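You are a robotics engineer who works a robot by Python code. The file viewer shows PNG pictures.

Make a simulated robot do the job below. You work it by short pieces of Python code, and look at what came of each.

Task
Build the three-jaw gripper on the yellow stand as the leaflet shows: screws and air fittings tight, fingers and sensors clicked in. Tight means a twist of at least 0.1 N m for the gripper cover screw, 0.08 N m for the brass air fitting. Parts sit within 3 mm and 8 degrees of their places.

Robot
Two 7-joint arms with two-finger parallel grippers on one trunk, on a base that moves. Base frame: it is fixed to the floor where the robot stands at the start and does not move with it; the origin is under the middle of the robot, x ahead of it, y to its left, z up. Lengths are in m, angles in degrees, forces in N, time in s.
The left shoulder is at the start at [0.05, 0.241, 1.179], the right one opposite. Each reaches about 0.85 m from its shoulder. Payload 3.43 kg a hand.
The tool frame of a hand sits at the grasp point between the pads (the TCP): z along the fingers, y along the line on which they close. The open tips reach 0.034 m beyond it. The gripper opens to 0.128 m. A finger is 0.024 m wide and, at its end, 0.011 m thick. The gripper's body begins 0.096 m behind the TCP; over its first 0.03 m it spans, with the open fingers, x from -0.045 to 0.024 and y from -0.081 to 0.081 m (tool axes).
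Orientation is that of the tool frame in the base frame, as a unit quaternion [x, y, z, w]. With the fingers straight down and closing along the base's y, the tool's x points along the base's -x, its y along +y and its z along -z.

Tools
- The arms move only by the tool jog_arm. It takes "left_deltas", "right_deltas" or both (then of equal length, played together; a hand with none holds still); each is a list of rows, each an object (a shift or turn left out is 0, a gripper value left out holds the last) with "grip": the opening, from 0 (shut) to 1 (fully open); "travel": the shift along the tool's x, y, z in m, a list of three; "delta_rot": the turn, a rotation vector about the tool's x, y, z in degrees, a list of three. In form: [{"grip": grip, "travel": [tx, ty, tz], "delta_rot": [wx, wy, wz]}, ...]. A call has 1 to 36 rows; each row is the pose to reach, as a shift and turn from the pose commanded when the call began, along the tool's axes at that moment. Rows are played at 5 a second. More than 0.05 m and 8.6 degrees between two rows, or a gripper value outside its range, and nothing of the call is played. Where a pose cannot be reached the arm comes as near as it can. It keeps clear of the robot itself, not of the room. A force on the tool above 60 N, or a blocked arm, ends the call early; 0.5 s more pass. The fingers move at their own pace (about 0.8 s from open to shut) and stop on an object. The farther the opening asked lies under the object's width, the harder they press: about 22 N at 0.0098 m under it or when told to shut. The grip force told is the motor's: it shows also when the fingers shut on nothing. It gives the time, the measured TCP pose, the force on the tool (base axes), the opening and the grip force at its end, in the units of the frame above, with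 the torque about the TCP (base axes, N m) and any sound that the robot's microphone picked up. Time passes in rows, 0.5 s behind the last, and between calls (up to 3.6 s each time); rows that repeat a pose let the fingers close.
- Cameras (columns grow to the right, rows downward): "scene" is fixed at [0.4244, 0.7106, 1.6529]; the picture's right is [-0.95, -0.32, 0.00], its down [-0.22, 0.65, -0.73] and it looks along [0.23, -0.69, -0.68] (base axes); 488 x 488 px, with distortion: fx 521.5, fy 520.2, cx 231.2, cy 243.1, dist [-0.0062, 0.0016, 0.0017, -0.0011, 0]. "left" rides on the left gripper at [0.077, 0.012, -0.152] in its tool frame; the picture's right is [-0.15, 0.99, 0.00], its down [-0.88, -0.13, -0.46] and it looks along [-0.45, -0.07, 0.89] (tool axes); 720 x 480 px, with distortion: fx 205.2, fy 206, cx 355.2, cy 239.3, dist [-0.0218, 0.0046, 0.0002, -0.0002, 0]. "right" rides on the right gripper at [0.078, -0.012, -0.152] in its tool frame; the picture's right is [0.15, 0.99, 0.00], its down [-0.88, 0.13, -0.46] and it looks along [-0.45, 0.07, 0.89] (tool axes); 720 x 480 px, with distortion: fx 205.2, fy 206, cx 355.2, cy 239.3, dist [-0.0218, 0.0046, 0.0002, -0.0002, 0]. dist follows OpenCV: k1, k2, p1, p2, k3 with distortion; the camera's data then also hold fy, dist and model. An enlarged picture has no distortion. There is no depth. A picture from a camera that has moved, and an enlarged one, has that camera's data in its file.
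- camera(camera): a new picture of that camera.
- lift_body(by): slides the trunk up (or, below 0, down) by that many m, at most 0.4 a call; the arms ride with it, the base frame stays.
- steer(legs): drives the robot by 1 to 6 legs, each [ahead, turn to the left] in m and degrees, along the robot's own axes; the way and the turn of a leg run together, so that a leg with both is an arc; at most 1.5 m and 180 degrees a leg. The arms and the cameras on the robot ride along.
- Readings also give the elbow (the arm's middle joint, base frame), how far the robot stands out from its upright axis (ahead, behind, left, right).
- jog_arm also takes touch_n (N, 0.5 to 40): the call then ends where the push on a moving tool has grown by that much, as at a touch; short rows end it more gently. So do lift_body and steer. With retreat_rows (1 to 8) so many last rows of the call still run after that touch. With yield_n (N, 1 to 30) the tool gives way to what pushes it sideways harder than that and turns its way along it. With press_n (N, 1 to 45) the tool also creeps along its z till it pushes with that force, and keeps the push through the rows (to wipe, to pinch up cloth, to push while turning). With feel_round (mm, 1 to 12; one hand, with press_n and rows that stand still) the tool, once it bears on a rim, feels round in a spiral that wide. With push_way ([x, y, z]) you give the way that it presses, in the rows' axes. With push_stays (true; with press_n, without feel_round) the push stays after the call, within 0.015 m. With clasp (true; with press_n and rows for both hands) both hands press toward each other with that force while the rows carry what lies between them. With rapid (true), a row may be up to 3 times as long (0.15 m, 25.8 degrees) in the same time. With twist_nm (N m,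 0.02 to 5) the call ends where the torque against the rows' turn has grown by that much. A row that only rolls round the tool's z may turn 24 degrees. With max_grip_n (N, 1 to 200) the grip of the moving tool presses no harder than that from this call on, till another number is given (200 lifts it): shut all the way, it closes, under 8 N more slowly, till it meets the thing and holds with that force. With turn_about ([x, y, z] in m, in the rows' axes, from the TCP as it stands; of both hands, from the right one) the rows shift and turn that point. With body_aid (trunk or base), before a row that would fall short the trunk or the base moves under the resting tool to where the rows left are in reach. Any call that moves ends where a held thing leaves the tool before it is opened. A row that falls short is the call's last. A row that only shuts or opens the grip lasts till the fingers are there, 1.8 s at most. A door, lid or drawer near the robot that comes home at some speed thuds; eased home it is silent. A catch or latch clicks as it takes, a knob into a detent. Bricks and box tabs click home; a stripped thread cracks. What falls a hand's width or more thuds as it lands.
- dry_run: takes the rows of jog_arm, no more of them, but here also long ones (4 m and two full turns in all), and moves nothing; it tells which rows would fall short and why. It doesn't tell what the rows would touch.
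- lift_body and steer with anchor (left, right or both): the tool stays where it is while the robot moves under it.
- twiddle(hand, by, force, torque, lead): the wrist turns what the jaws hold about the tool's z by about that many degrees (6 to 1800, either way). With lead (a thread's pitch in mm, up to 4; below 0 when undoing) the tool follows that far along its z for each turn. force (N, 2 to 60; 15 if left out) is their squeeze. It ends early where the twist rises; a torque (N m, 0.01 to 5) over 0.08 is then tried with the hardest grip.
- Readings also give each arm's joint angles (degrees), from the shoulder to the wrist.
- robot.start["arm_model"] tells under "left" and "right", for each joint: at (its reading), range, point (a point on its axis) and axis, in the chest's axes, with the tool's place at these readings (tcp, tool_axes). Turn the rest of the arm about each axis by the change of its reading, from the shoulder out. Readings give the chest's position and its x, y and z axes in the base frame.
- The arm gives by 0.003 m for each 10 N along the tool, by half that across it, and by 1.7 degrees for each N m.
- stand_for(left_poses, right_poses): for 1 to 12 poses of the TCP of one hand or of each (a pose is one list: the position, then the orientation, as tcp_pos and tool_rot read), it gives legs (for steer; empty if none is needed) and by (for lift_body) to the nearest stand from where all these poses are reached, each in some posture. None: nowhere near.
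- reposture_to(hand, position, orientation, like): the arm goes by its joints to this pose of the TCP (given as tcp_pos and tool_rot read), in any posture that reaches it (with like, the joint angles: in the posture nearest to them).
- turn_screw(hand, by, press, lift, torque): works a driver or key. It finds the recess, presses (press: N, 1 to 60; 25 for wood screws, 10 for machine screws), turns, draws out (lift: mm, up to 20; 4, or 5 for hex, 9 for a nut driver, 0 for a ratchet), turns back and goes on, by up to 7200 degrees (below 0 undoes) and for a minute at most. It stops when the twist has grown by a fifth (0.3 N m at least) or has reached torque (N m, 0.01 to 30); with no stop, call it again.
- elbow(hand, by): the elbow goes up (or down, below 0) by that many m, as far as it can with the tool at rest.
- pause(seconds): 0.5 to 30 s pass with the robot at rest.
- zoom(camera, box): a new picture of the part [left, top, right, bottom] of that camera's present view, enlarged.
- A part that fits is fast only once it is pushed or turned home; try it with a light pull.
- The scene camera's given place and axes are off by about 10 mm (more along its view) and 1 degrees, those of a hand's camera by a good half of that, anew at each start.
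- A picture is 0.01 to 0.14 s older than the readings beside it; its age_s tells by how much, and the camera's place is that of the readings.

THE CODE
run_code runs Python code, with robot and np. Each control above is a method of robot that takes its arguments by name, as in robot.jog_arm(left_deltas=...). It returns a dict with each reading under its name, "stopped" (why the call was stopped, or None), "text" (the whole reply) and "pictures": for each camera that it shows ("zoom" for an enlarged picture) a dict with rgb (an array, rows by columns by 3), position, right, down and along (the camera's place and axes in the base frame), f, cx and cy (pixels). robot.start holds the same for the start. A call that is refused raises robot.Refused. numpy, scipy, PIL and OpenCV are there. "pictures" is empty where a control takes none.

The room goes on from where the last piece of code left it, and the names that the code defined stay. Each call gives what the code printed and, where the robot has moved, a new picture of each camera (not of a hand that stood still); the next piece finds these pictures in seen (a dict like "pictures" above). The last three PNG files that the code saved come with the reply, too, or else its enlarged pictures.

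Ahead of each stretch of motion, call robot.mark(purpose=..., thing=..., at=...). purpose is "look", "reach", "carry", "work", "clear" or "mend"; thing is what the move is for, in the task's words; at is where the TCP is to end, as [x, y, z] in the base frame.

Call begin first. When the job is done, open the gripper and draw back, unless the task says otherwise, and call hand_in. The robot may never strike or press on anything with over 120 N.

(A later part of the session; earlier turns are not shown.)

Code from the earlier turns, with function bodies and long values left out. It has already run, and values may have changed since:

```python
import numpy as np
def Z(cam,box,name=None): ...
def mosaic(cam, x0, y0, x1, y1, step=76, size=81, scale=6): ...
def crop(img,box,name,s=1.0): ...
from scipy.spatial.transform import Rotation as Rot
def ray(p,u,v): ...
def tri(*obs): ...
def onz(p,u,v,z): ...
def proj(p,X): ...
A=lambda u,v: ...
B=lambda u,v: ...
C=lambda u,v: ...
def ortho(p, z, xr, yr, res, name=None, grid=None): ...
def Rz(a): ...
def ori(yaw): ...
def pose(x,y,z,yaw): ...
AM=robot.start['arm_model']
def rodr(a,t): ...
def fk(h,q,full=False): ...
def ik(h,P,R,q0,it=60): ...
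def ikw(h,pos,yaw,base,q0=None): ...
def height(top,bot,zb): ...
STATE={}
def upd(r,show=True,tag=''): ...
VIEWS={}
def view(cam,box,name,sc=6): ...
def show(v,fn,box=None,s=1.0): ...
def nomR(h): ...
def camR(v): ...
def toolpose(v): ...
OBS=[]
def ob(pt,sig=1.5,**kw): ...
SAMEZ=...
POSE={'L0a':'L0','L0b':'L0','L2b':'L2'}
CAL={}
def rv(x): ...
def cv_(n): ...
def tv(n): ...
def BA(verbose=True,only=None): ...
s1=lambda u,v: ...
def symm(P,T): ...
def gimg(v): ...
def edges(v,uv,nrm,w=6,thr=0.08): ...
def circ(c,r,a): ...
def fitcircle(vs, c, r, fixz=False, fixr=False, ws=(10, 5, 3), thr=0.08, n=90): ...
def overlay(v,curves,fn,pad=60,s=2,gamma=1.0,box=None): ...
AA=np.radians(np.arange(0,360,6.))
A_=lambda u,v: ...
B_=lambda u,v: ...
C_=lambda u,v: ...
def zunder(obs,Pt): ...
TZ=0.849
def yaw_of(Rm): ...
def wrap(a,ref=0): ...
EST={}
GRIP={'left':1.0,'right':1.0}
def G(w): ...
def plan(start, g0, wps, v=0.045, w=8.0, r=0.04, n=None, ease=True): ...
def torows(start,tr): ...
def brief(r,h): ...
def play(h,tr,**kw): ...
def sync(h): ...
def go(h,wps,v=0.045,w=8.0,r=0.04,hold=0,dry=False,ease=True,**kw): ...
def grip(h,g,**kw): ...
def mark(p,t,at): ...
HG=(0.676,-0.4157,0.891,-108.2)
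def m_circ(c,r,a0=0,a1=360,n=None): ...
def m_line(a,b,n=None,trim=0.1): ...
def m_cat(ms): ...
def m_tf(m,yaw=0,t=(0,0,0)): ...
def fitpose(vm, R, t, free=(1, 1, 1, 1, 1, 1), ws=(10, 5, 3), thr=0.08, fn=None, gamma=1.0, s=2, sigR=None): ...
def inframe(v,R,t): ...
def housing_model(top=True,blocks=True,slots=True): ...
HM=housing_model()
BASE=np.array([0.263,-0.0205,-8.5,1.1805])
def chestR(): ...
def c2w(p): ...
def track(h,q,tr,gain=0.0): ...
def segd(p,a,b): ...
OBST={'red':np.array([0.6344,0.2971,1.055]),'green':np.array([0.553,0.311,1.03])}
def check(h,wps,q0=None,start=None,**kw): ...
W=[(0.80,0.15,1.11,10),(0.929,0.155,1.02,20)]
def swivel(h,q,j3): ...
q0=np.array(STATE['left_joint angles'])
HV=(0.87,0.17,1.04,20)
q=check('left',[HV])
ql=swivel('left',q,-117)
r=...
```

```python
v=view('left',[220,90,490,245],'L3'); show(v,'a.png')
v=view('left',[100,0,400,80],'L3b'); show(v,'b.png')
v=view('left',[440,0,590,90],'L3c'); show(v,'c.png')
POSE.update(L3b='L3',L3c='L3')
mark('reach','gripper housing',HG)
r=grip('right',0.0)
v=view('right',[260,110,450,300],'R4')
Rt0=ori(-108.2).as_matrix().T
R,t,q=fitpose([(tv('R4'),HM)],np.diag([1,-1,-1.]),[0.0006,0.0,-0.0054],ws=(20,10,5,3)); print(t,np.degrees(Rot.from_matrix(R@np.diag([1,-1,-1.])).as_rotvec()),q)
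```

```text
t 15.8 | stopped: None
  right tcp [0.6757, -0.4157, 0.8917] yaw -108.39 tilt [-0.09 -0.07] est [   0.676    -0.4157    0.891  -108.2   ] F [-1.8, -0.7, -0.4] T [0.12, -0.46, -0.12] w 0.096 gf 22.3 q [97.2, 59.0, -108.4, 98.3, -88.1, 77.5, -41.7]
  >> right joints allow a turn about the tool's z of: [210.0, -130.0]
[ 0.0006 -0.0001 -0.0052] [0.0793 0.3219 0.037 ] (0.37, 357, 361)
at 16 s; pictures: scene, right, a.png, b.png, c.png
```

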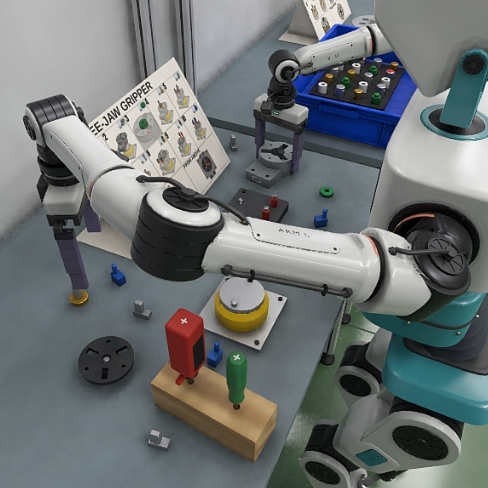

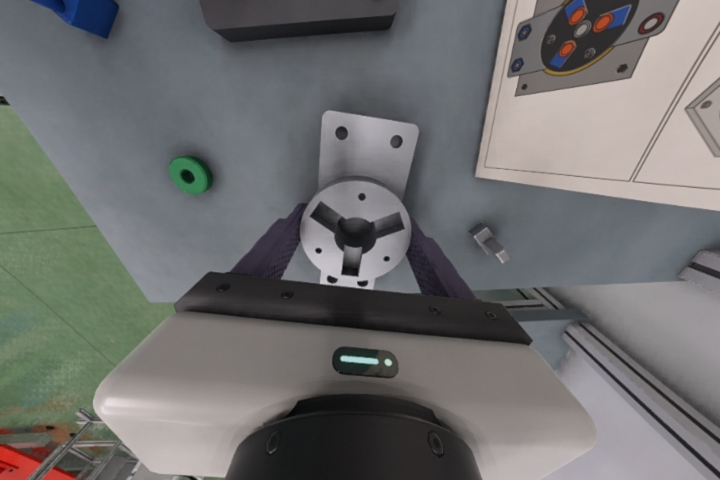

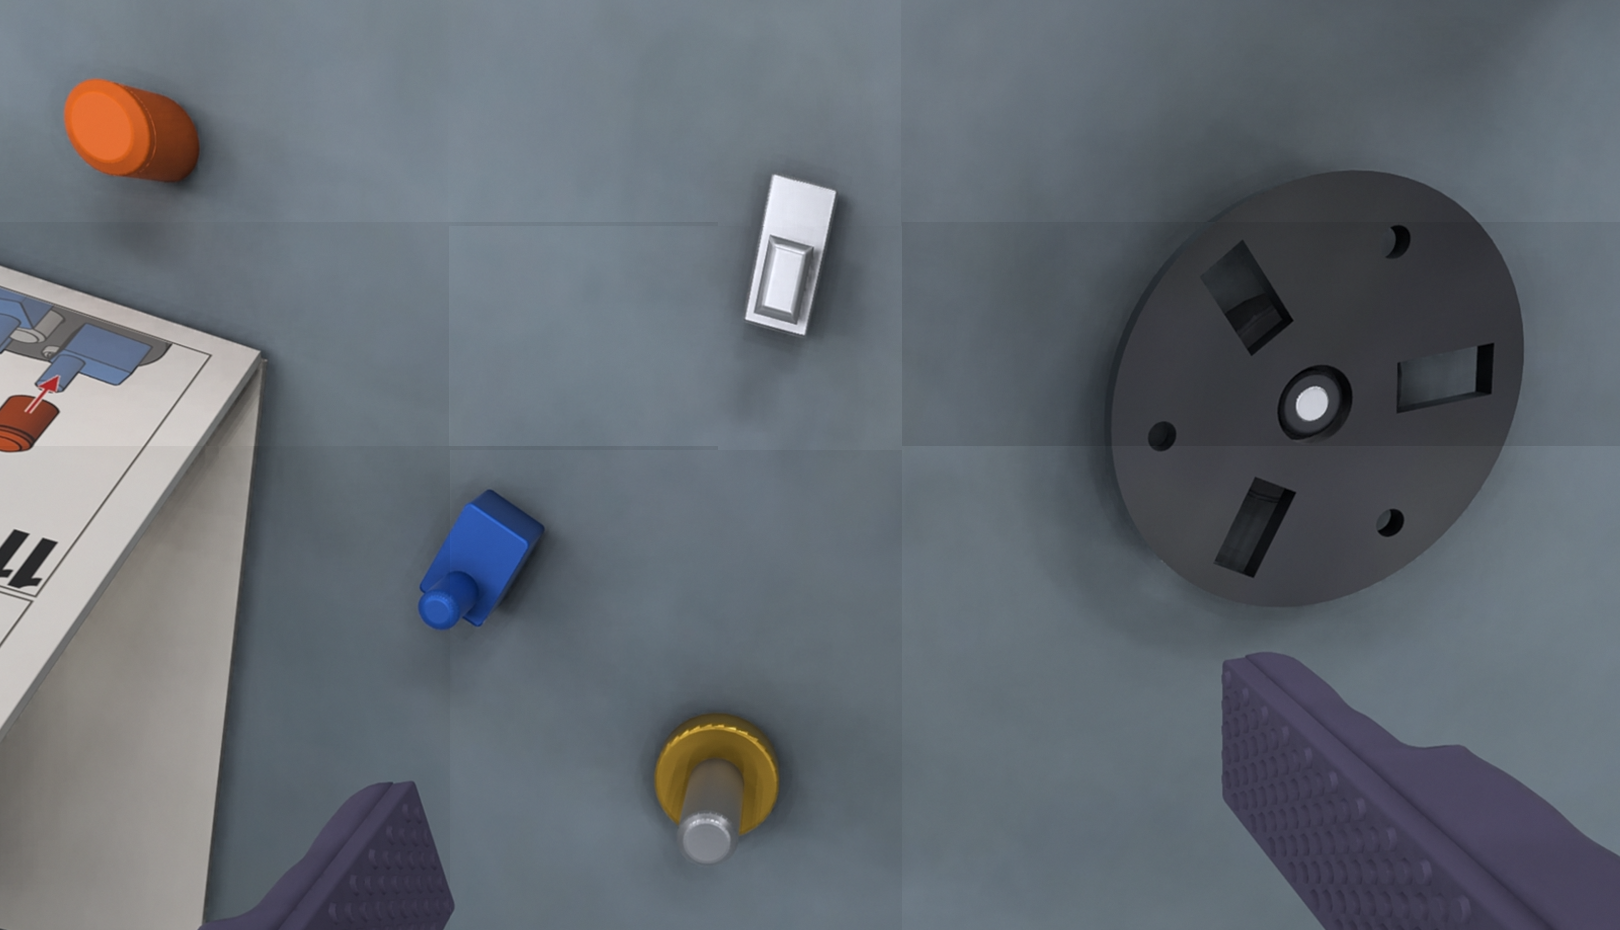

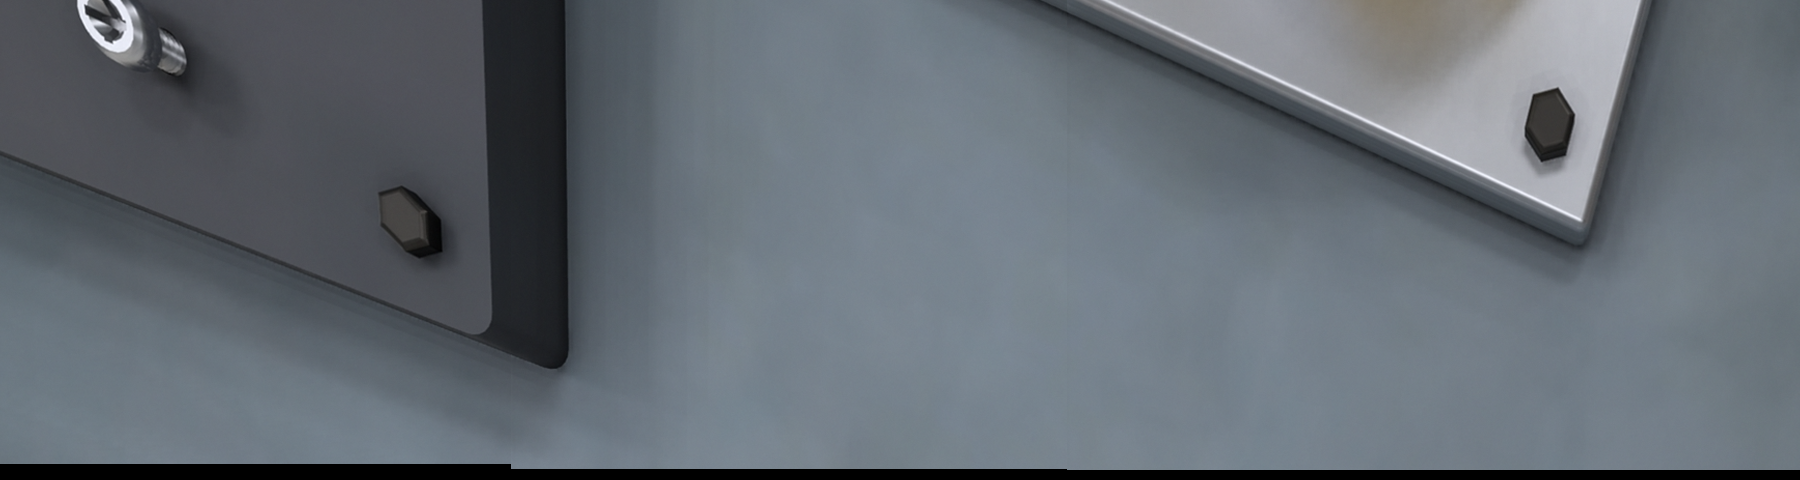

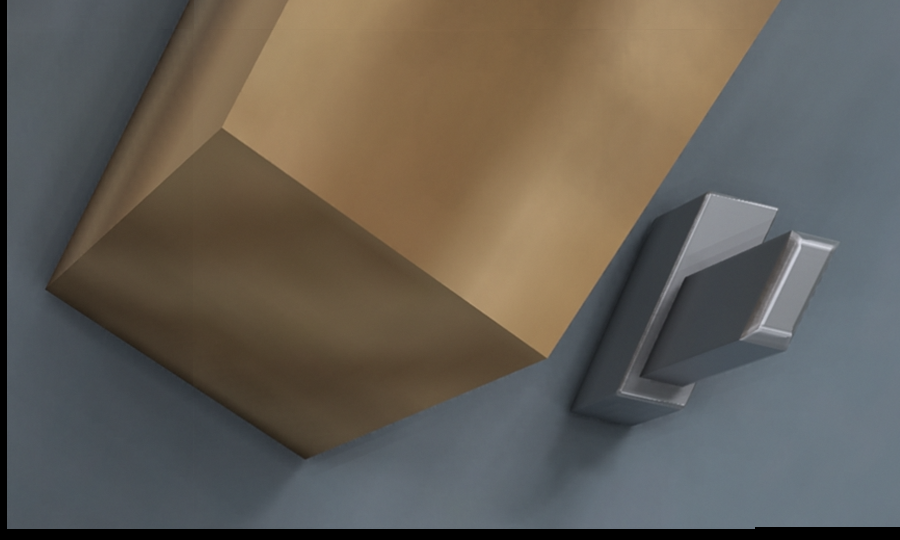

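```python
ob('tip3',L3=(103,126)); ob('piston',L3=(707,840),C=(165,272)); ob('finL2',L3=(438,609),C=(421,155)); ob('jawL1',L3=(784,278),C=(583,396),L2=(1633,755))
ob('peg',L3=(1312,404),C=(372,776)); ob('c1',L3=(1161,436),C=(384,659)); ob('c2',L3=(1396,242),C=(485,822)); ob('c3',L3=(1390,522),C=(243,838))
ob('tbL',2,L3b=(404,217)); ob('bBL',2,L3b=(1550,119),L2=(1527,464)); ob('bBR',L2=(1210,515))
ob('w1',2,L3c=(547,357)); ob('w4',2,L3c=(223,128),L2b=(392,840)); ob('w4b',2,L3c=(46,289),L2b=(280,775)); ob('w1b',2,L3c=(306,459),C=(694,1082)); ob('jawL2',3,L3c=(800,285),C=(692,1260))
ob('hA',R3=(618,462)); ob('hB',R3=(765,833)); ob('hC',R3=(357,784)); ob('aM',R3=(496,78)); ob('aP',R3=(826,128))
SAMEZ[:]=[['hA','hB','hC'],['aP','aM'],['tbR','tbL'],['sen1','sen2'],['scr1','scr2','scr3'],['fit1','fit2'],['finR','finL1','finL2'],['tip1','tip2','tip3'],['bFR','bFL','bBL','bBR'],['w1','w2','w3','w4'],['w4b','w1b'],['jawL1','jawL2']]
BA()
P=CAL['P']; S0=cv_('S0')
sc_=(P['pinB']+P['pinS'])/2; bc=(P['bFL']+P['bFR']+P['bBL']+P['bBR'])/4; print(sc_,bc)
W=[(0.676,-0.4157,0.99,-108.2),(sc_[0],sc_[1],0.99,-7.3),(sc_[0],sc_[1],0.972,-7.3)]
check('right',W,r=[0.06,0.03]); go('right',W,r=[0.06,0.03],dry=True)
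```

```text
rms 0.5881366671941696 worst [(('L2b', 'w1'), 2.0), (('L2', 'jawL1'), 1.8), (('R2g', 'tPB'), 1.6), (('R1', 'finR'), 1.3), (('S0', 'jawL1'), 1.3)]
scene [ 7.34 -5.73 -2.79] [ 0.31  0.14 -0.12] sd [1.49 1.44 1.96] [0.08 0.07 0.07]
left [-2.27 -2.97  0.44] [-0.38 -0.18  0.25] sd [0.49 0.15 0.96] [0.06 0.09 0.07]
right [  2.73   1.01 -12.31] [ 0.16 -0.27  0.63] sd [0.5  0.17 0.97] [0.06 0.1  0.08]
L0 [0.3  0.24 0.18] [-0.01 -0.02  0.03]
L2 [-0.07  0.24  0.39] [-0.02 -0.03 -0.05]
L3 [-0.72  0.04 -0.62] [ 0.02  0.02 -0.01]
R0 [ 0.37 -0.13  0.27] [-0.   -0.02 -0.01]
R1 [-0.01  0.72 -0.29] [ 0.08  0.02 -0.05]
R2 [-0.03 -0.65 -0.04] [-0.01 -0.01  0.09]
R3 [ 0.07 -0.41  0.1 ] [-0.    0.    0.01]
aM [ 0.6801 -0.3346  0.8751] [0.5 0.6 1.1]
aP [ 0.7218 -0.3483  0.8751] [0.5 0.6 1.1]
bBL [0.6804 0.1346 0.8617] [0.7 0.7 1.2]
bBR [0.6658 0.0196 0.8617] [0.8 0.7 1.2]
bFL [0.5655 0.1493 0.8617] [0.7 0.6 1.2]
bFR [0.5506 0.0345 0.8617] [0.6 0.6 1.2]
c1 [0.8161 0.2441 0.8785] [0.8 0.8 1.3]
c2 [0.7663 0.2822 0.8789] [0.8 0.8 1.3]
c3 [0.8239 0.3062 0.8786] [0.9 0.8 1.3]
finL1 [0.6262 0.1949 0.8915] [0.7 0.7 1.1]
finL2 [0.8883 0.0801 0.8915] [0.8 0.7 1.1]
finR [ 0.5144 -0.2273  0.8915] [0.5 0.5 1.1]
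fit1 [ 0.6545 -0.0818  0.8986] [0.6 0.7 1.2]
fit2 [ 0.6475 -0.1312  0.8986] [0.6 0.6 1.2]
green [0.5535 0.3119 1.045 ] [0.7 0.8 1.1]
hA [ 0.6878 -0.3814  0.8971] [0.5 0.6 1.1]
hB [ 0.7004 -0.4424  0.8971] [0.5 0.7 1.1]
hC [ 0.6412 -0.4229  0.8971] [0.5 0.7 1.1]
jawL1 [0.8007 0.1489 0.8869] [0.7 0.7 1.2]
jawL2 [0.6626 0.3787 0.8869] [0.9 1.  1.2]
peg [0.8021 0.2776 0.8767] [0.8 0.8 1.3]
pinB [0.6194 0.1172 0.919 ] [0.7 0.7 1.3]
pinS [0.6111 0.0516 0.9188] [0.6 0.7 1.3]
piston [0.9319 0.1543 0.9007] [1.  0.8 1.5]
red [0.6351 0.2977 1.0752] [0.8 0.8 1.1]
ring [ 0.5286 -0.3424  0.8603] [0.5 0.6 1.1]
scr1 [ 0.7258 -0.1161  0.882 ] [0.8 1.  1.2]
scr2 [ 0.7191 -0.1656  0.882 ] [0.7 0.6 1.2]
scr3 [ 0.7129 -0.2154  0.882 ] [0.6 0.6 1.2]
sen1 [ 0.6416 -0.1808  0.9027] [0.5 0.6 1.1]
sen2 [ 0.6353 -0.2305  0.9027] [0.5 0.5 1.1]
tbL [ 0.742  -0.0764  0.874 ] [0.6 0.7 1.1]
tbR [ 0.7182 -0.2585  0.8739] [0.5 0.6 1.1]
tip1 [ 0.5825 -0.0302  0.876 ] [0.6 0.6 1.1]
tip2 [ 0.5244 -0.1267  0.876 ] [0.5 0.5 1.1]
tip3 [ 0.8012 -0.0015  0.876 ] [0.7 0.6 1.1]
w1 [0.6935 0.3188 0.9186] [0.8 0.8 1.2]
w1b [0.6938 0.3186 0.8489] [0.8 0.9 1.3]
w2 [0.493  0.2926 0.9186] [0.7 0.8 1.2]
w3 [0.5082 0.3606 0.9186] [0.8 0.9 1.2]
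w4 [0.6783 0.2506 0.9186] [0.7 0.7 1.2]
w4b [0.6786 0.2505 0.8489] [0.8 0.8 1.3]
s1 [ 0.0227 -0.0533 -0.1048] [0.5 0.2 1. ]
s2 [ 0.0227 -0.0292 -0.1048] [0.5 0.1 1. ]
s3 [ 0.0227  0.0292 -0.1048] [0.5 0.1 1. ]
s4 [ 0.0227  0.0533 -0.1048] [0.5 0.2 1. ]
tMB [-0.0114 -0.0646  0.0337] [0.3 0.3 0.8]
tMF [ 0.0113 -0.0646  0.0336] [0.3 0.3 0.7]
tPB [-0.0113  0.0646  0.0337] [0.3 0.3 0.8]
tPF [0.0113 0.0646 0.0336] [0.3 0.3 0.7]
[0.6153 0.0844 0.9189] [0.6156 0.0845 0.8617]
17 rows; end q [100. -15. -94.  82. -80.  85. -86.] elbow [ 0.579 -0.213  1.23 ] margins [64.  8. 39. 34. 77. 27. 86.] axis clearance {'red': 0.263, 'green': 0.295}
17 rows; every row is in reach
at 16 s; pictures: scene
```

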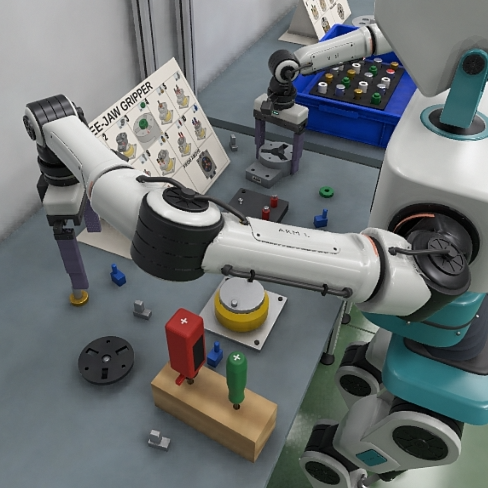

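```python
W=[(0.676,-0.4157,0.99,-108.2),(0.616,0.0844,0.99,-7.3),(0.616,0.0844,0.972,-7.3)]
mark('carry','gripper housing',W[-1])
r=go('right',W,r=[0.06,0.03],v=0.04)
v=view('right',[190,70,500,300],'R5'); show(v,'a.png')
v=view('scene',[190,230,300,355],'S5'); show(v,'b.png',s=2)
```

```text
t 19.8 | stopped: None
  right tcp [0.6172, 0.0835, 0.9706] yaw -7.34 tilt [0.24 0.1 ] est [ 0.616   0.0844  0.972  -7.3   ] F [0.0, 0.9, -12.3] T [-0.04, -0.12, -0.01] w 0.096 gf 22.0 q [99.5, -14.1, -93.3, 81.6, -80.2, 85.7, -86.0]
  >> right joints allow a turn about the tool's z of: [180.0, -80.0]
at 20 s; pictures: scene, right, a.png, b.png
```

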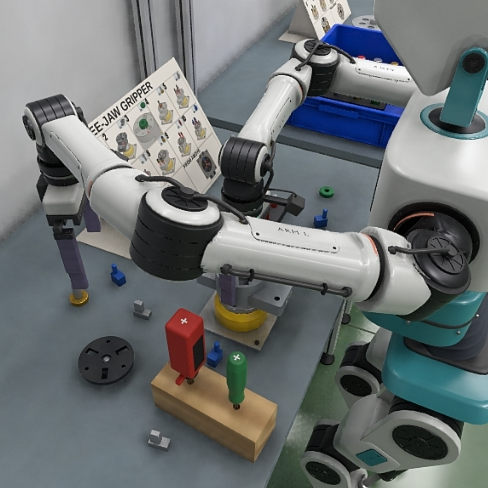

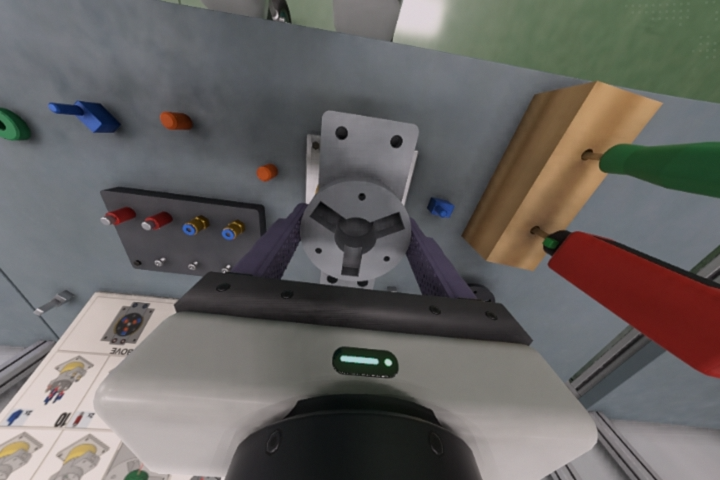

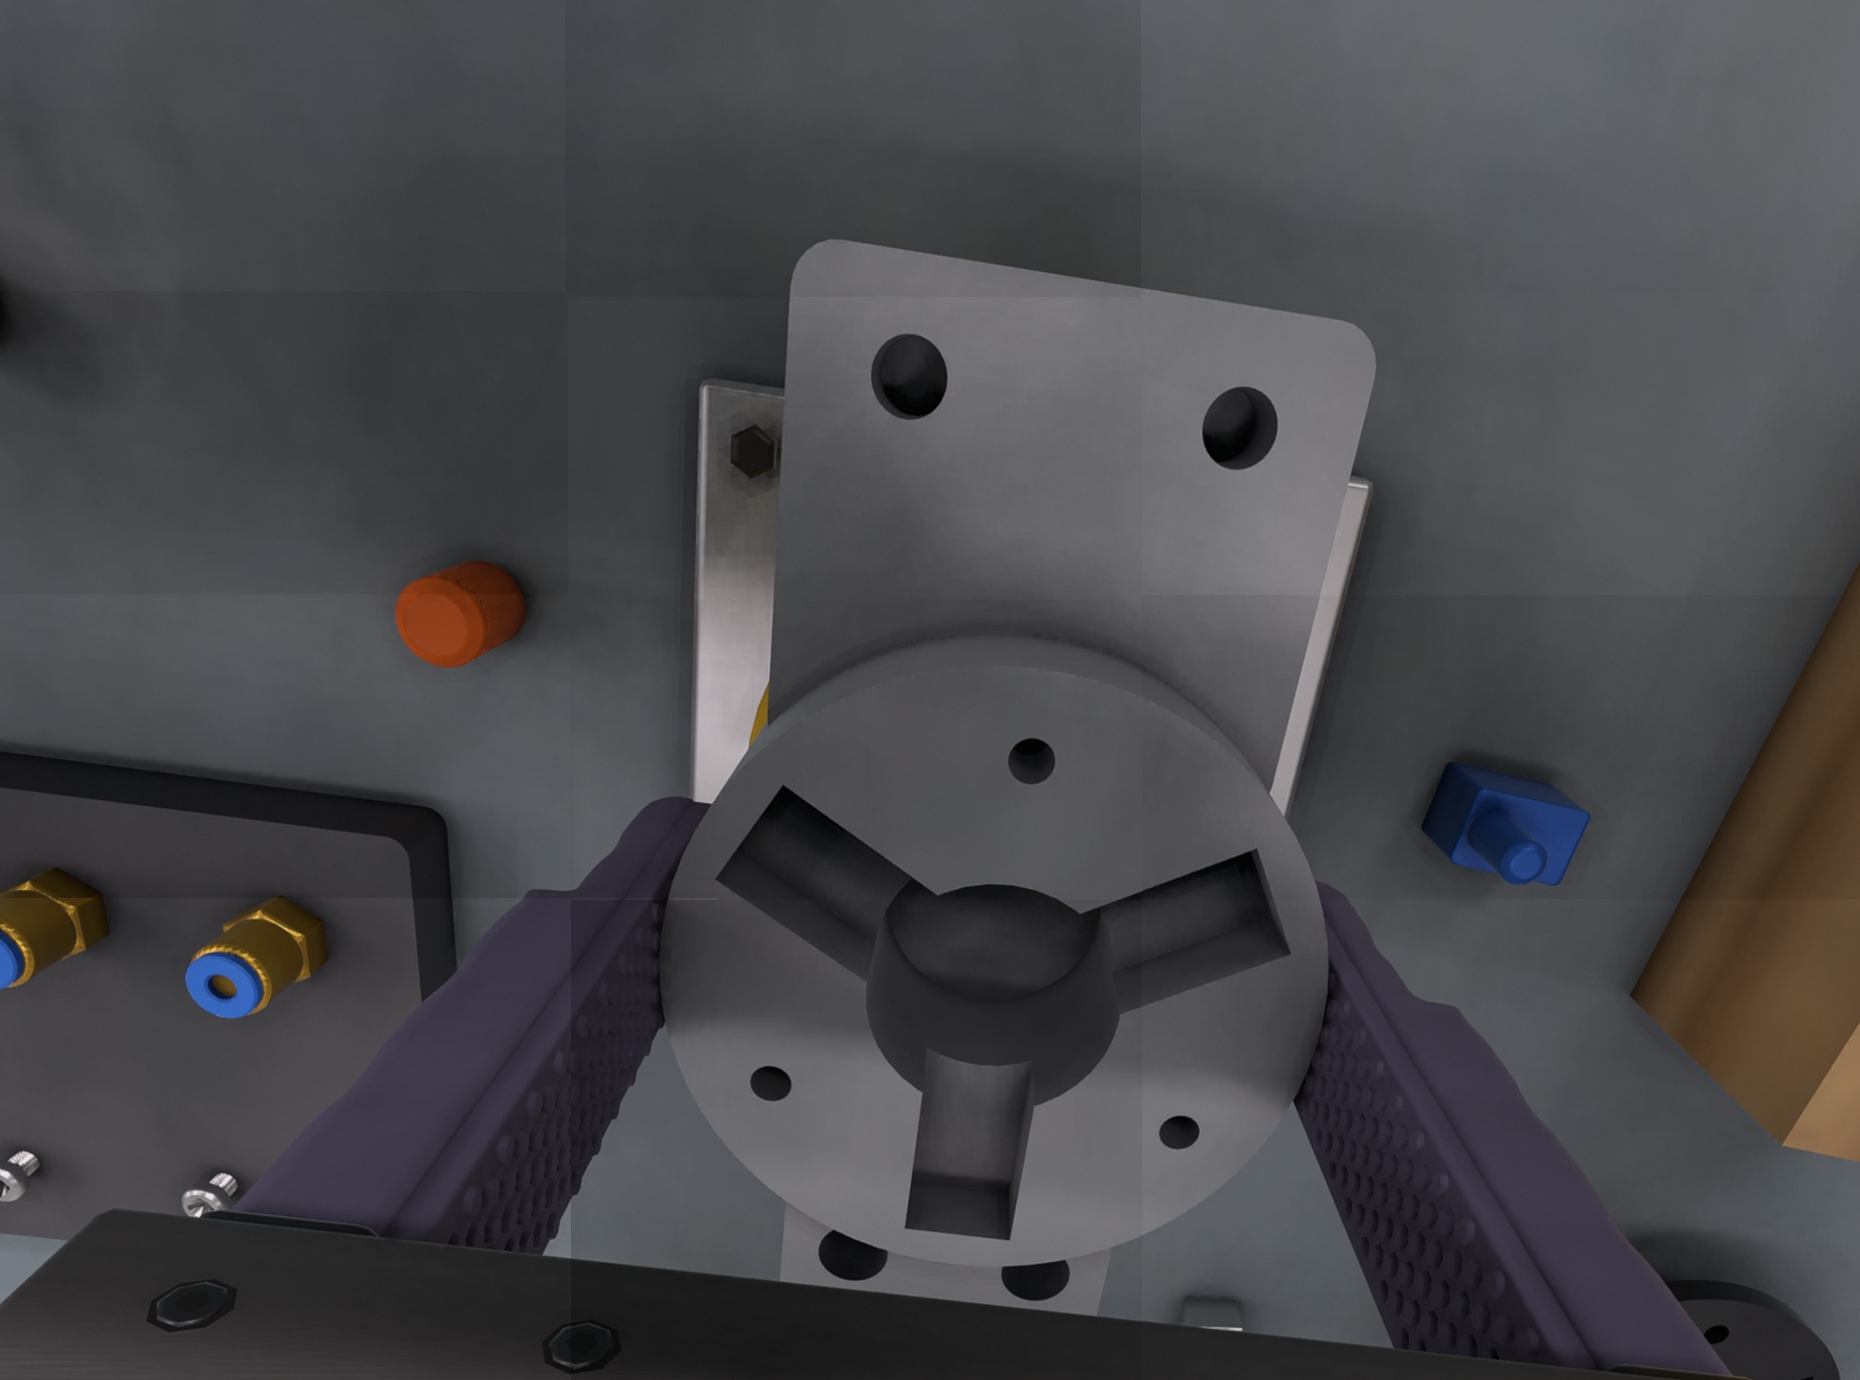

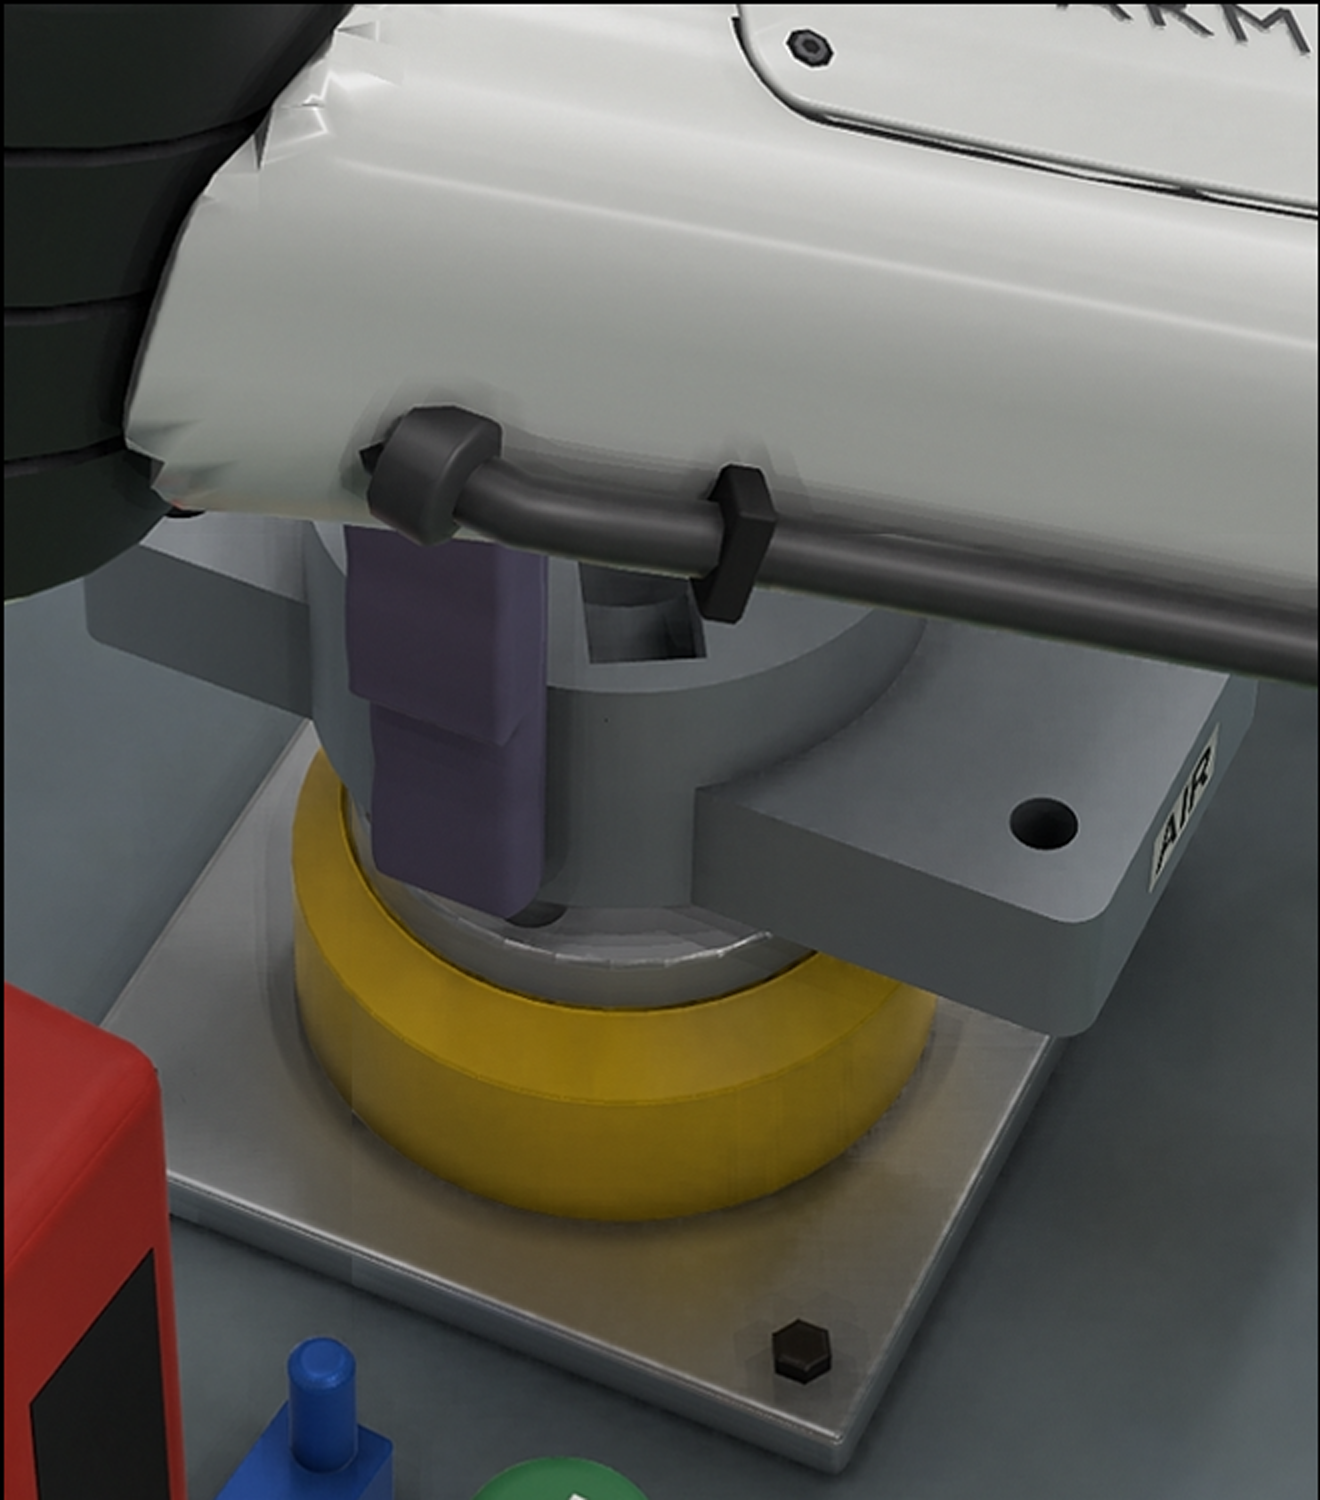

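```python
ob('bFR',R5=(752,451)); ob('tip1',R5=(437,620)); ob('fit1',R5=(222,986)); ob('finL1',R5=(1524,861)); ob('w4b',R5=(1630,996)); ob('w4',R5=(1782,1145)); ob('c1',2,R5=(1716,1333))
BA(only=['pinB','pinS'])
P=CAL['P']; S0=cv_('S0')
sc_=(P['pinB']+P['pinS'])/2; bc=(P['bFL']+P['bFR']+P['bBL']+P['bBR'])/4; print('stand',sc_,bc,np.degrees(np.arctan2(*(P['bFL']+P['bBL']-P['bFR']-P['bBR'])[1::-1])),np.degrees(np.arctan2(*(P['pinB']-P['pinS'])[1::-1])))
def rep(R,t,q=None,tag=''): print(tag,'pos',t.round(5),'yaw %.2f'%np.degrees(np.arctan2(R[1,0],R[0,0])),'tilt',np.degrees(R[:2,2]).round(2),q)
v=cv_('R5'); print('tool',v['pt'],yaw_of(v['Rt']),np.degrees(v['Rt'][:2,2]))
R,t,q=fitpose([(v,HM)],Rz(172.7).as_matrix(),[0.616,0.084,0.976],ws=(20,10,5,3)); rep(R,t,q,'hand')
print('bottom',t+R@np.array([0,0,-0.048]))
MS=m_cat([m_circ((0,0,0),0.048,-75,-20),m_circ((0,0,-0.048),0.048,-80,-55),m_circ((0.078,-0.022,-0.022),0.00492),m_tf(m_line((0.042,-0.0083,0),(0.042,0.0083,0)),300)])
R2_,t2,q=fitpose([(cv_('S5'),MS)],R,t,free=(1,1,0,0,0,0),ws=(6,4,3),fn='a.png',s=4,thr=0.04); rep(R2_,t2,q,'scene')
print('stand top',fitcircle([(cv_('L2'),(0,360)),(S0,(0,360))],[sc_[0],sc_[1],0.9095],0.042))
```

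```text
rms 9.638121124288952 worst [(('R5', 'c1'), 114.4), (('R5', 'finL1'), 7.2), (('S0', 'c1'), 6.6), (('R5', 'tip1'), 5.5), (('R5', 'bFR'), 5.1)]
scene [10.41 -6.8  -4.49] [ 0.25  0.38 -0.12] sd [1.53 1.47 1.97] [0.08 0.07 0.07]
left [-1.47 -3.08  0.43] [-0.4  -0.23  0.19] sd [0.5  0.15 0.98] [0.06 0.09 0.07]
right [  3.93   1.28 -12.  ] [ 0.28 -0.63  0.63] sd [0.52 0.18 0.98] [0.06 0.1  0.08]
L0 [ 0.12 -0.07  0.33] [-0.01 -0.01 -0.  ]
L2 [ 0.47 -0.04  0.53] [-0.02  0.11 -0.11]
L3 [-1.47  0.41 -0.95] [0.02 0.03 0.06]
R0 [-0.65 -0.3  -0.56] [0.   0.06 0.02]
R1 [ 0.48  0.76 -0.13] [ 0.14  0.11 -0.12]
R2 [ 0.43 -0.76 -0.1 ] [-0.   -0.02  0.12]
R3 [-0.04 -1.37 -0.46] [-0.01  0.01  0.02]
R5 [-0.07  1.49  0.81] [ 0.   -0.07  0.15]
pinB [0.6189 0.1171 0.9193] [0.7 0.6 1.3]
pinS [0.6107 0.0515 0.9189] [0.6 0.7 1.4]
stand [0.6148 0.0843 0.9191] [0.6148 0.0844 0.8626] 82.71960319663937 82.86681588600834
tool [0.6171 0.0855 0.9717] -7.335920008356372 [0.155  0.1016]
hand pos [0.6161 0.0856 0.9774] yaw 172.63 tilt [-0.13  0.1 ] (0.35, 352, 361)
bottom [0.6162 0.0855 0.9294]
scene pos [0.6165 0.0841 0.9774] yaw 172.63 tilt [-0.13  0.1 ] (0.14, 75, 76)
stand top (array([0.615 , 0.0842, 0.9097, 0.0419]), 0.43, [84, 77])
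at 20 s; pictures: a.png
```

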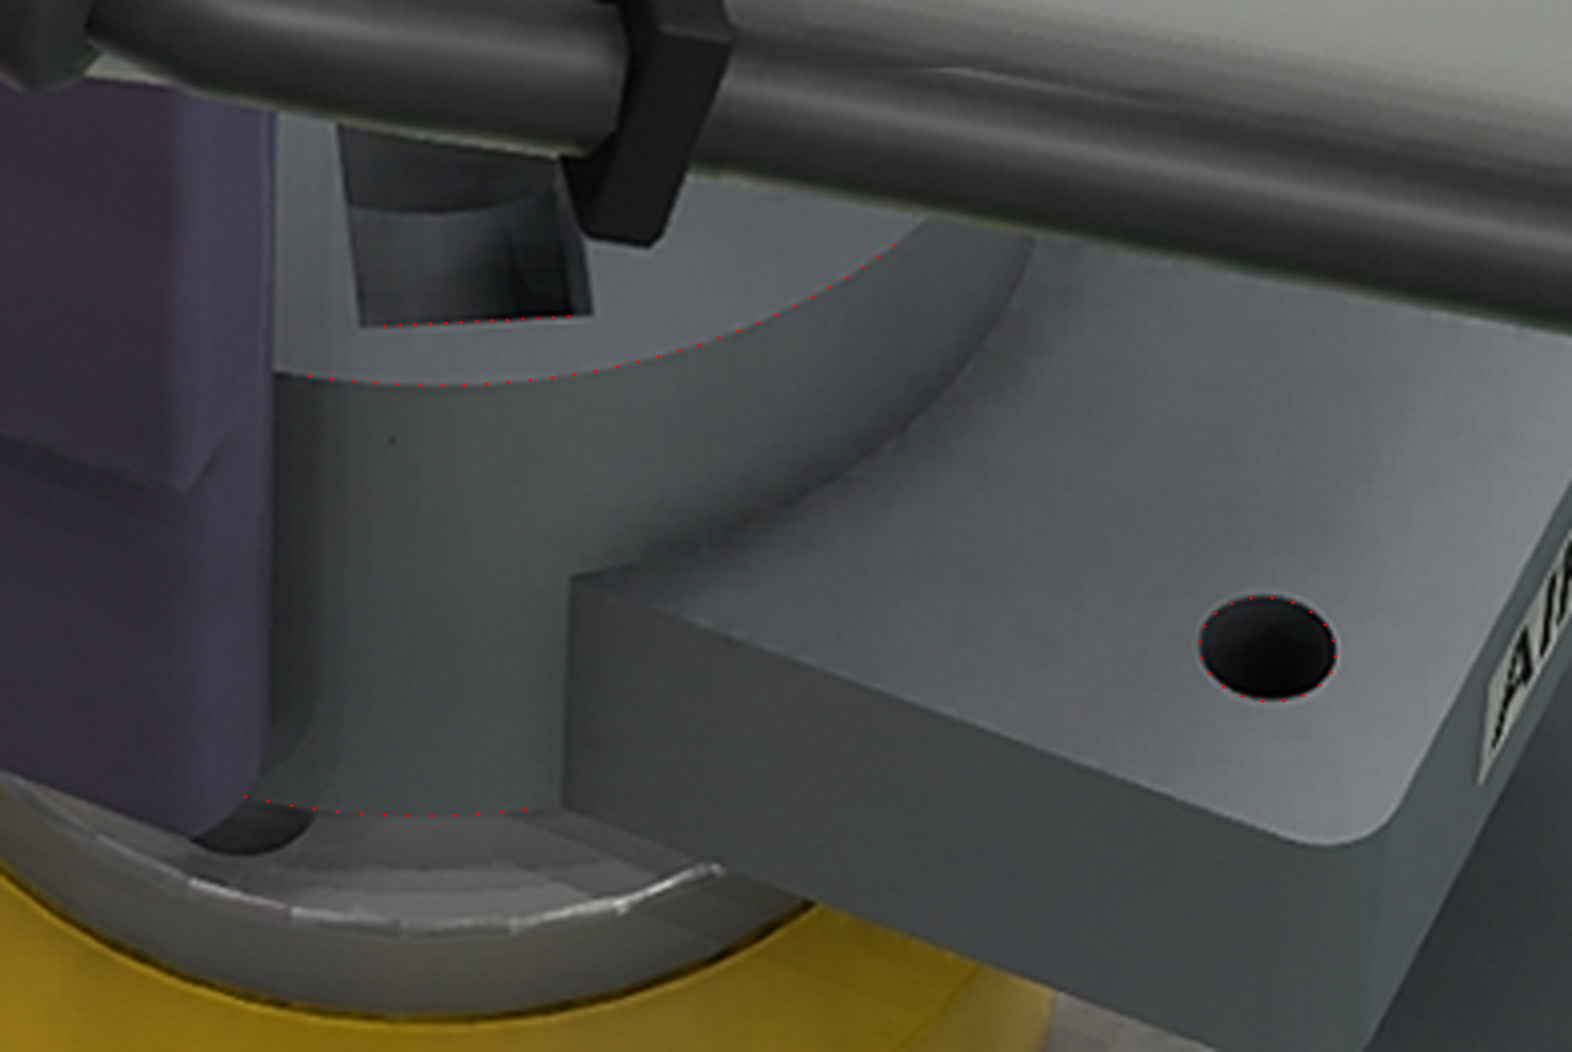

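```python
OBS[:]=[o for o in OBS if not(o[0]=='R5' and o[1]=='c1')]; ob('c2',2,R5=(1716,1333))
BA(only=['pinB','pinS'])
P=CAL['P']; S0=cv_('S0')
sc_=(P['pinB']+P['pinS'])/2; bc=(P['bFL']+P['bFR']+P['bBL']+P['bBR'])/4; print('stand',sc_,bc,np.degrees(np.arctan2(*(P['bFL']+P['bBL']-P['bFR']-P['bBR'])[1::-1])),np.degrees(np.arctan2(*(P['pinB']-P['pinS'])[1::-1])))
v=cv_('R5'); print('tool',v['pt'],yaw_of(v['Rt']),np.degrees(v['Rt'][:2,2]))
R,t,q=fitpose([(v,HM)],Rz(172.7).as_matrix(),[0.616,0.084,0.976],ws=(20,10,5,3)); rep(R,t,q,'hand')
R2_,t2,q=fitpose([(cv_('S5'),MS)],R,t,free=(1,1,0,0,0,0),ws=(6,4,3),thr=0.04); rep(R2_,t2,q,'scene')
print('stand top',fitcircle([(cv_('L2'),(0,360)),(S0,(0,360))],[sc_[0],sc_[1],0.9095],0.042))
```

```text
rms 0.611786495115862 worst [(('L2b', 'w1'), 1.9), (('L2', 'jawL1'), 1.7), (('R2g', 'tPB'), 1.5), (('S0', 'w1'), 1.5), (('R1', 'finR'), 1.4)]
scene [ 7.46 -5.33 -2.95] [ 0.29  0.16 -0.13] sd [1.45 1.34 1.84] [0.07 0.07 0.07]
left [-2.35 -2.94  0.46] [-0.37 -0.16  0.25] sd [0.48 0.15 0.95] [0.06 0.08 0.07]
right [  2.72   0.96 -12.24] [ 0.17 -0.3   0.58] sd [0.49 0.17 0.96] [0.06 0.09 0.07]
L0 [0.22 0.27 0.11] [-0.   -0.01  0.03]
L2 [-0.15  0.3   0.33] [-0.03 -0.03 -0.05]
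L3 [-0.72  0.02 -1.01] [ 0.02  0.02 -0.01]
R0 [ 0.24 -0.25  0.13] [-0.01 -0.01 -0.01]
R1 [-0.13  0.73 -0.31] [ 0.09  0.02 -0.07]
R2 [-0.06 -0.52 -0.06] [-0.01 -0.01  0.07]
R3 [-0.02 -0.35  0.07] [-0.  0.  0.]
R5 [ 0.55 -0.13  0.65] [-0.01 -0.02  0.06]
pinB [0.6192 0.1172 0.9187] [0.6 0.6 1.3]
pinS [0.611  0.0516 0.9185] [0.6 0.6 1.3]
stand [0.6151 0.0844 0.9186] [0.6154 0.0844 0.8614] 82.68641059734506 82.80295731996439
tool [0.6177 0.0839 0.9716] -7.429204106927553 [0.1048 0.0887]
hand pos [0.617  0.084  0.9771] yaw 172.58 tilt [ 0.23 -0.03] (0.35, 353, 361)
scene pos [0.6164 0.0845 0.9771] yaw 172.58 tilt [ 0.23 -0.03] (0.25, 74, 76)
stand top (array([0.6153, 0.0844, 0.9093, 0.042 ]), 0.46, [84, 78])
at 20 s; pictures: none, as the robot has not moved
```

```python
def rel(h,dx=0,dy=0,dz=0,dyaw=0,g=None):
    p=EST[h]+np.array([dx,dy,dz,dyaw]); return tuple(p) if g is None else tuple(p)+(g,)
W=[rel('right',-0.0013,0.0002,-0.005,0.14),rel('right',-0.0013,0.0002,-0.0245,0.14)]
mark('carry','gripper housing',(0.6157,0.0844,0.952))
r=go('right',W,v=0.004,r=0.002,touch_n=10)
v=view('right',[260,110,450,300],'R6'); 
v=view('scene',[190,250,300,355],'S6'); show(v,'b.png',s=2)
R,t,q=fitpose([(cv_('R6'),HM)],Rz(172.7).as_matrix(),[0.6152,0.0844,0.9575],ws=(30,20,10,5,3)); rep(R,t,q,'hand')
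R2_,t2,q=fitpose([(cv_('S6'),MS)],Rz(172.72).as_matrix(),[0.6152,0.0844,0.9575],free=(1,0,1,0,0,0),ws=(10,6,4,3),thr=0.04); rep(R2_,t2,q,'scene')
```

```text
t 21.9 | stopped: stopped in row 8 (right hand): the force on the tool changed by as much as was asked; the commanded pose now lies on the row's line, as far along as the tool got
  right tcp [0.6164, 0.0837, 0.9545] yaw -7.11 tilt [ 0.11 -0.12] est [ 0.6164  0.0837  0.9545 -7.1097] F [2.1, 0.3, -10.3] T [-0.01, -0.14, -0.01] w 0.096 gf 21.4 q [97.9, -14.5, -95.0, 81.8, -81.4, 84.3, -85.7]
  >> right joints allow a turn about the tool's z of: [200.0, -80.0]
  >> stopped in row 8 (right hand): the force on the tool changed by as much as was asked; the commanded pose now lies on the row's line, as far along as the tool got
hand pos [0.6152 0.0849 0.96  ] yaw 172.58 tilt [0.09 0.06] (0.37, 346, 361)
scene pos [0.615  0.0844 0.9581] yaw 172.72 tilt [0. 0.] (0.14, 76, 76)
at 22 s; pictures: scene, right, b.png
```

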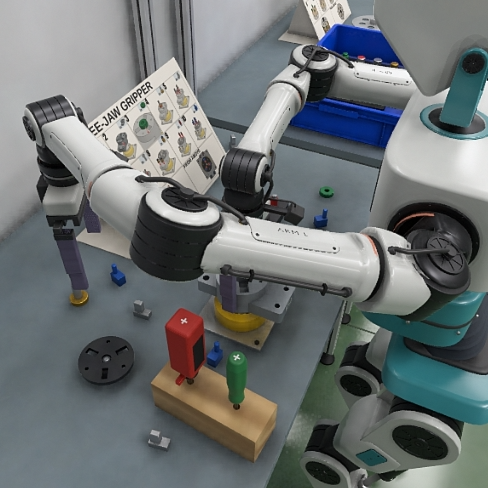

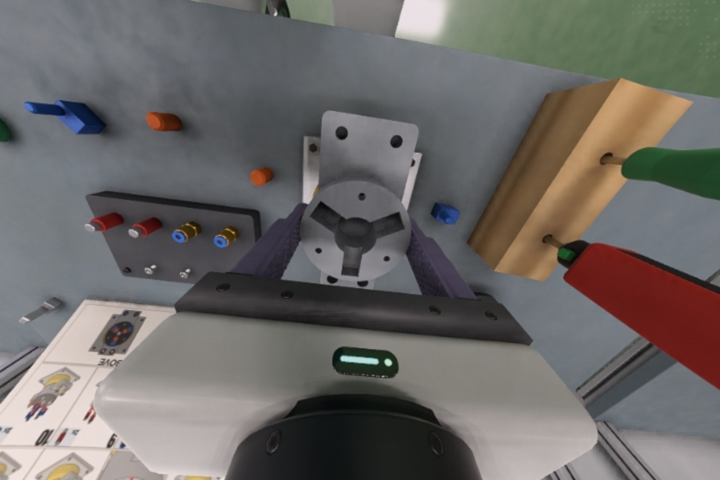

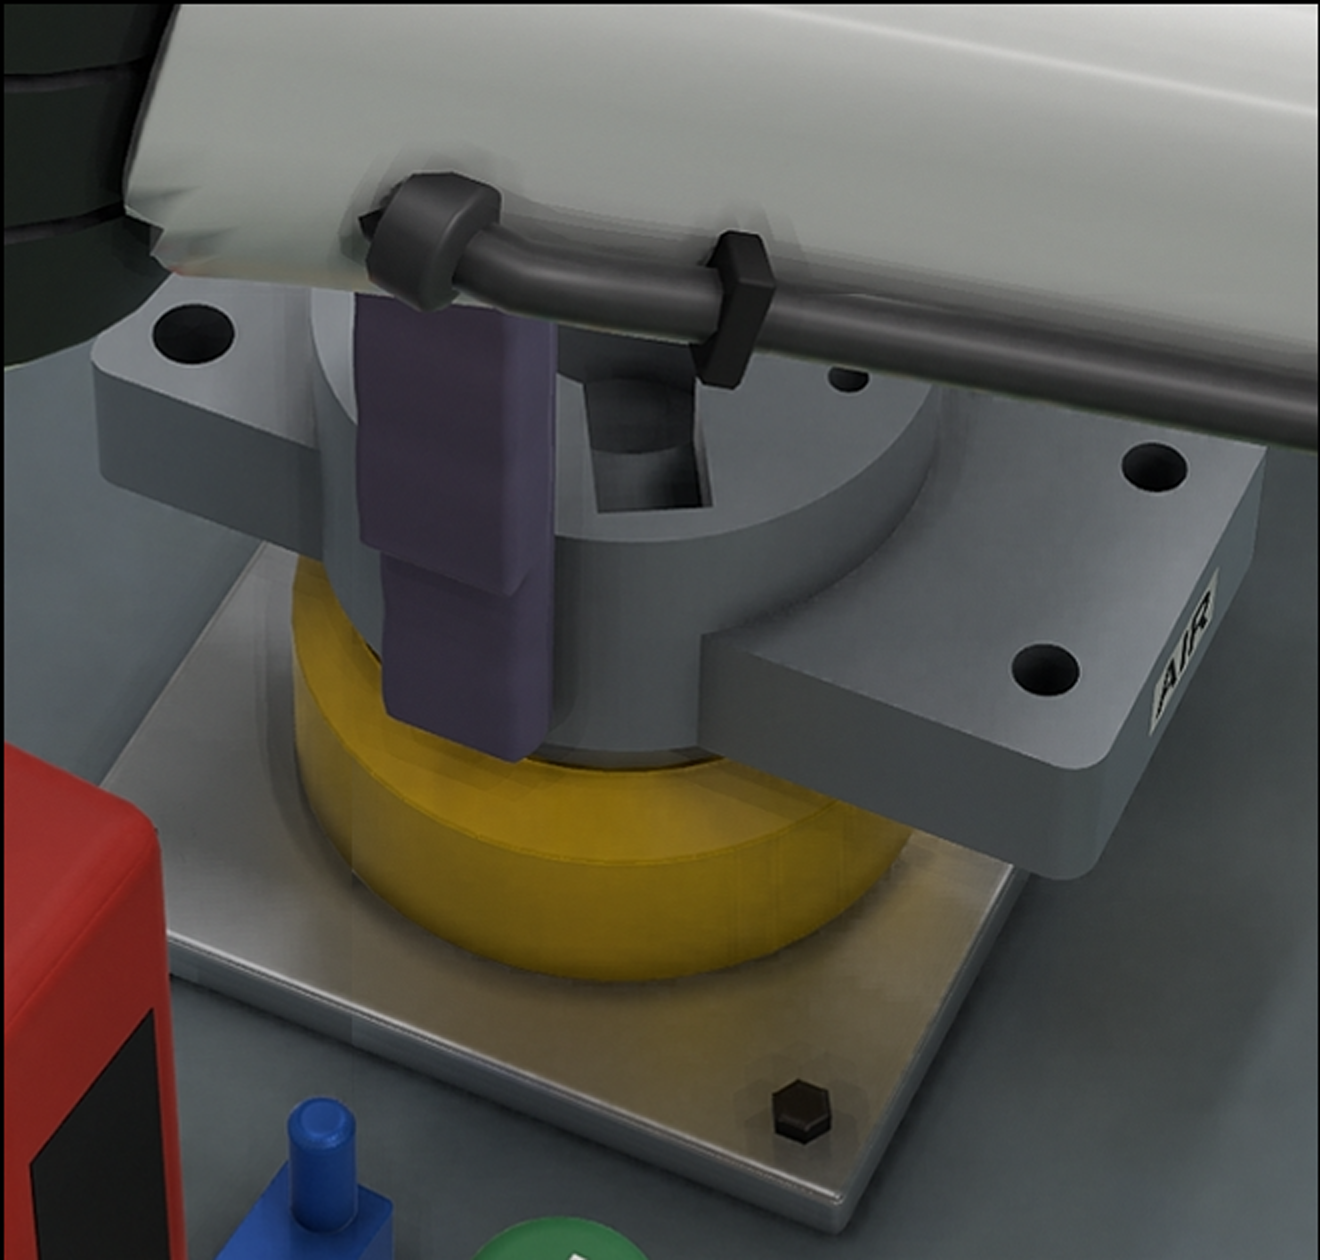

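```python
def play(h,tr,**kw):
    rows=torows(EST[h],tr); st=np.r_[EST[h],GRIP[h]]
    r=robot.jog_arm(**{h+'_deltas':rows},**kw); upd(r,False)
    EST[h]=tr[-1][:4].copy(); GRIP[h]=tr[-1][4]
    if 'feel_round' in kw or 'yield_n' in kw: sync(h)
    elif 'press_n' in kw: EST[h][2]=r[h+'_tcp_pos'][2]
    elif r['stopped']:
        full=np.vstack([st,tr]); tt=np.linspace(0,len(full)-1,600); dn=np.stack([np.interp(tt,np.arange(len(full)),full[:,k]) for k in range(5)],1)
        dd=np.linalg.norm(dn[:,:3]-np.array(r[h+'_tcp_pos']),axis=1)+0.001*np.abs(wrap(dn[:,3]-yaw_of(Rot.from_quat(r[h+'_tool_rot']).as_matrix())))
        EST[h]=dn[dd.argmin(),:4].copy(); GRIP[h]=dn[dd.argmin(),4]
    brief(r,h); return r
EST['right']=np.array([0.6157,0.0840,0.9535,-7.2])
mark('work','gripper housing',(0.6157,0.084,0.953))
r=go('right',[rel('right',dz=-0.005)],v=0.003,hold=2)
v=view('scene',[190,250,300,355],'S7')
R2_,t2,q=fitpose([(cv_('S7'),MS)],Rz(172.72).as_matrix(),[0.6152,0.0844,0.9575],free=(1,0,1,0,0,0),ws=(10,6,4,3),thr=0.04); rep(R2_,t2,q,'scene')
vR1,vR2,vL2,vL3=cv_('R1'),cv_('R2'),cv_('L2'),cv_('L3')
rg=P['ring']
overlay(S0,[circ(rg,0.0165,AA),circ([rg[0],rg[1],TZ+0.001],0.0178,AA)],'a.png',pad=30,s=6)
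overlay(vR1,[circ(rg,0.0165,AA),circ([rg[0],rg[1],rg[2]-0.001],0.0178,AA)],'b.png',pad=30,s=5)
vR3=view('right',[0,0,10,10],'dummy') if False else None
show(VIEWS['R2'],'c.png',[1390,1100,1590,1290],6)
```

```text
t 23.2 | stopped: None
  right tcp [0.6165, 0.0837, 0.9544] yaw -7.11 tilt [0. 0.] est [ 0.6157  0.084   0.9485 -7.2   ] F [3.0, 1.8, -0.3] T [-0.34, -0.32, 0.13] w 0.096 gf 21.5 q [97.8, -14.5, -95.0, 81.7, -81.4, 84.3, -85.8]
  >> right joints allow a turn about the tool's z of: [210.0, -80.0]
scene pos [0.6151 0.0844 0.9581] yaw 172.72 tilt [0. 0.] (0.11, 76, 76)
at 23 s; pictures: scene, a.png, b.png, c.png
```

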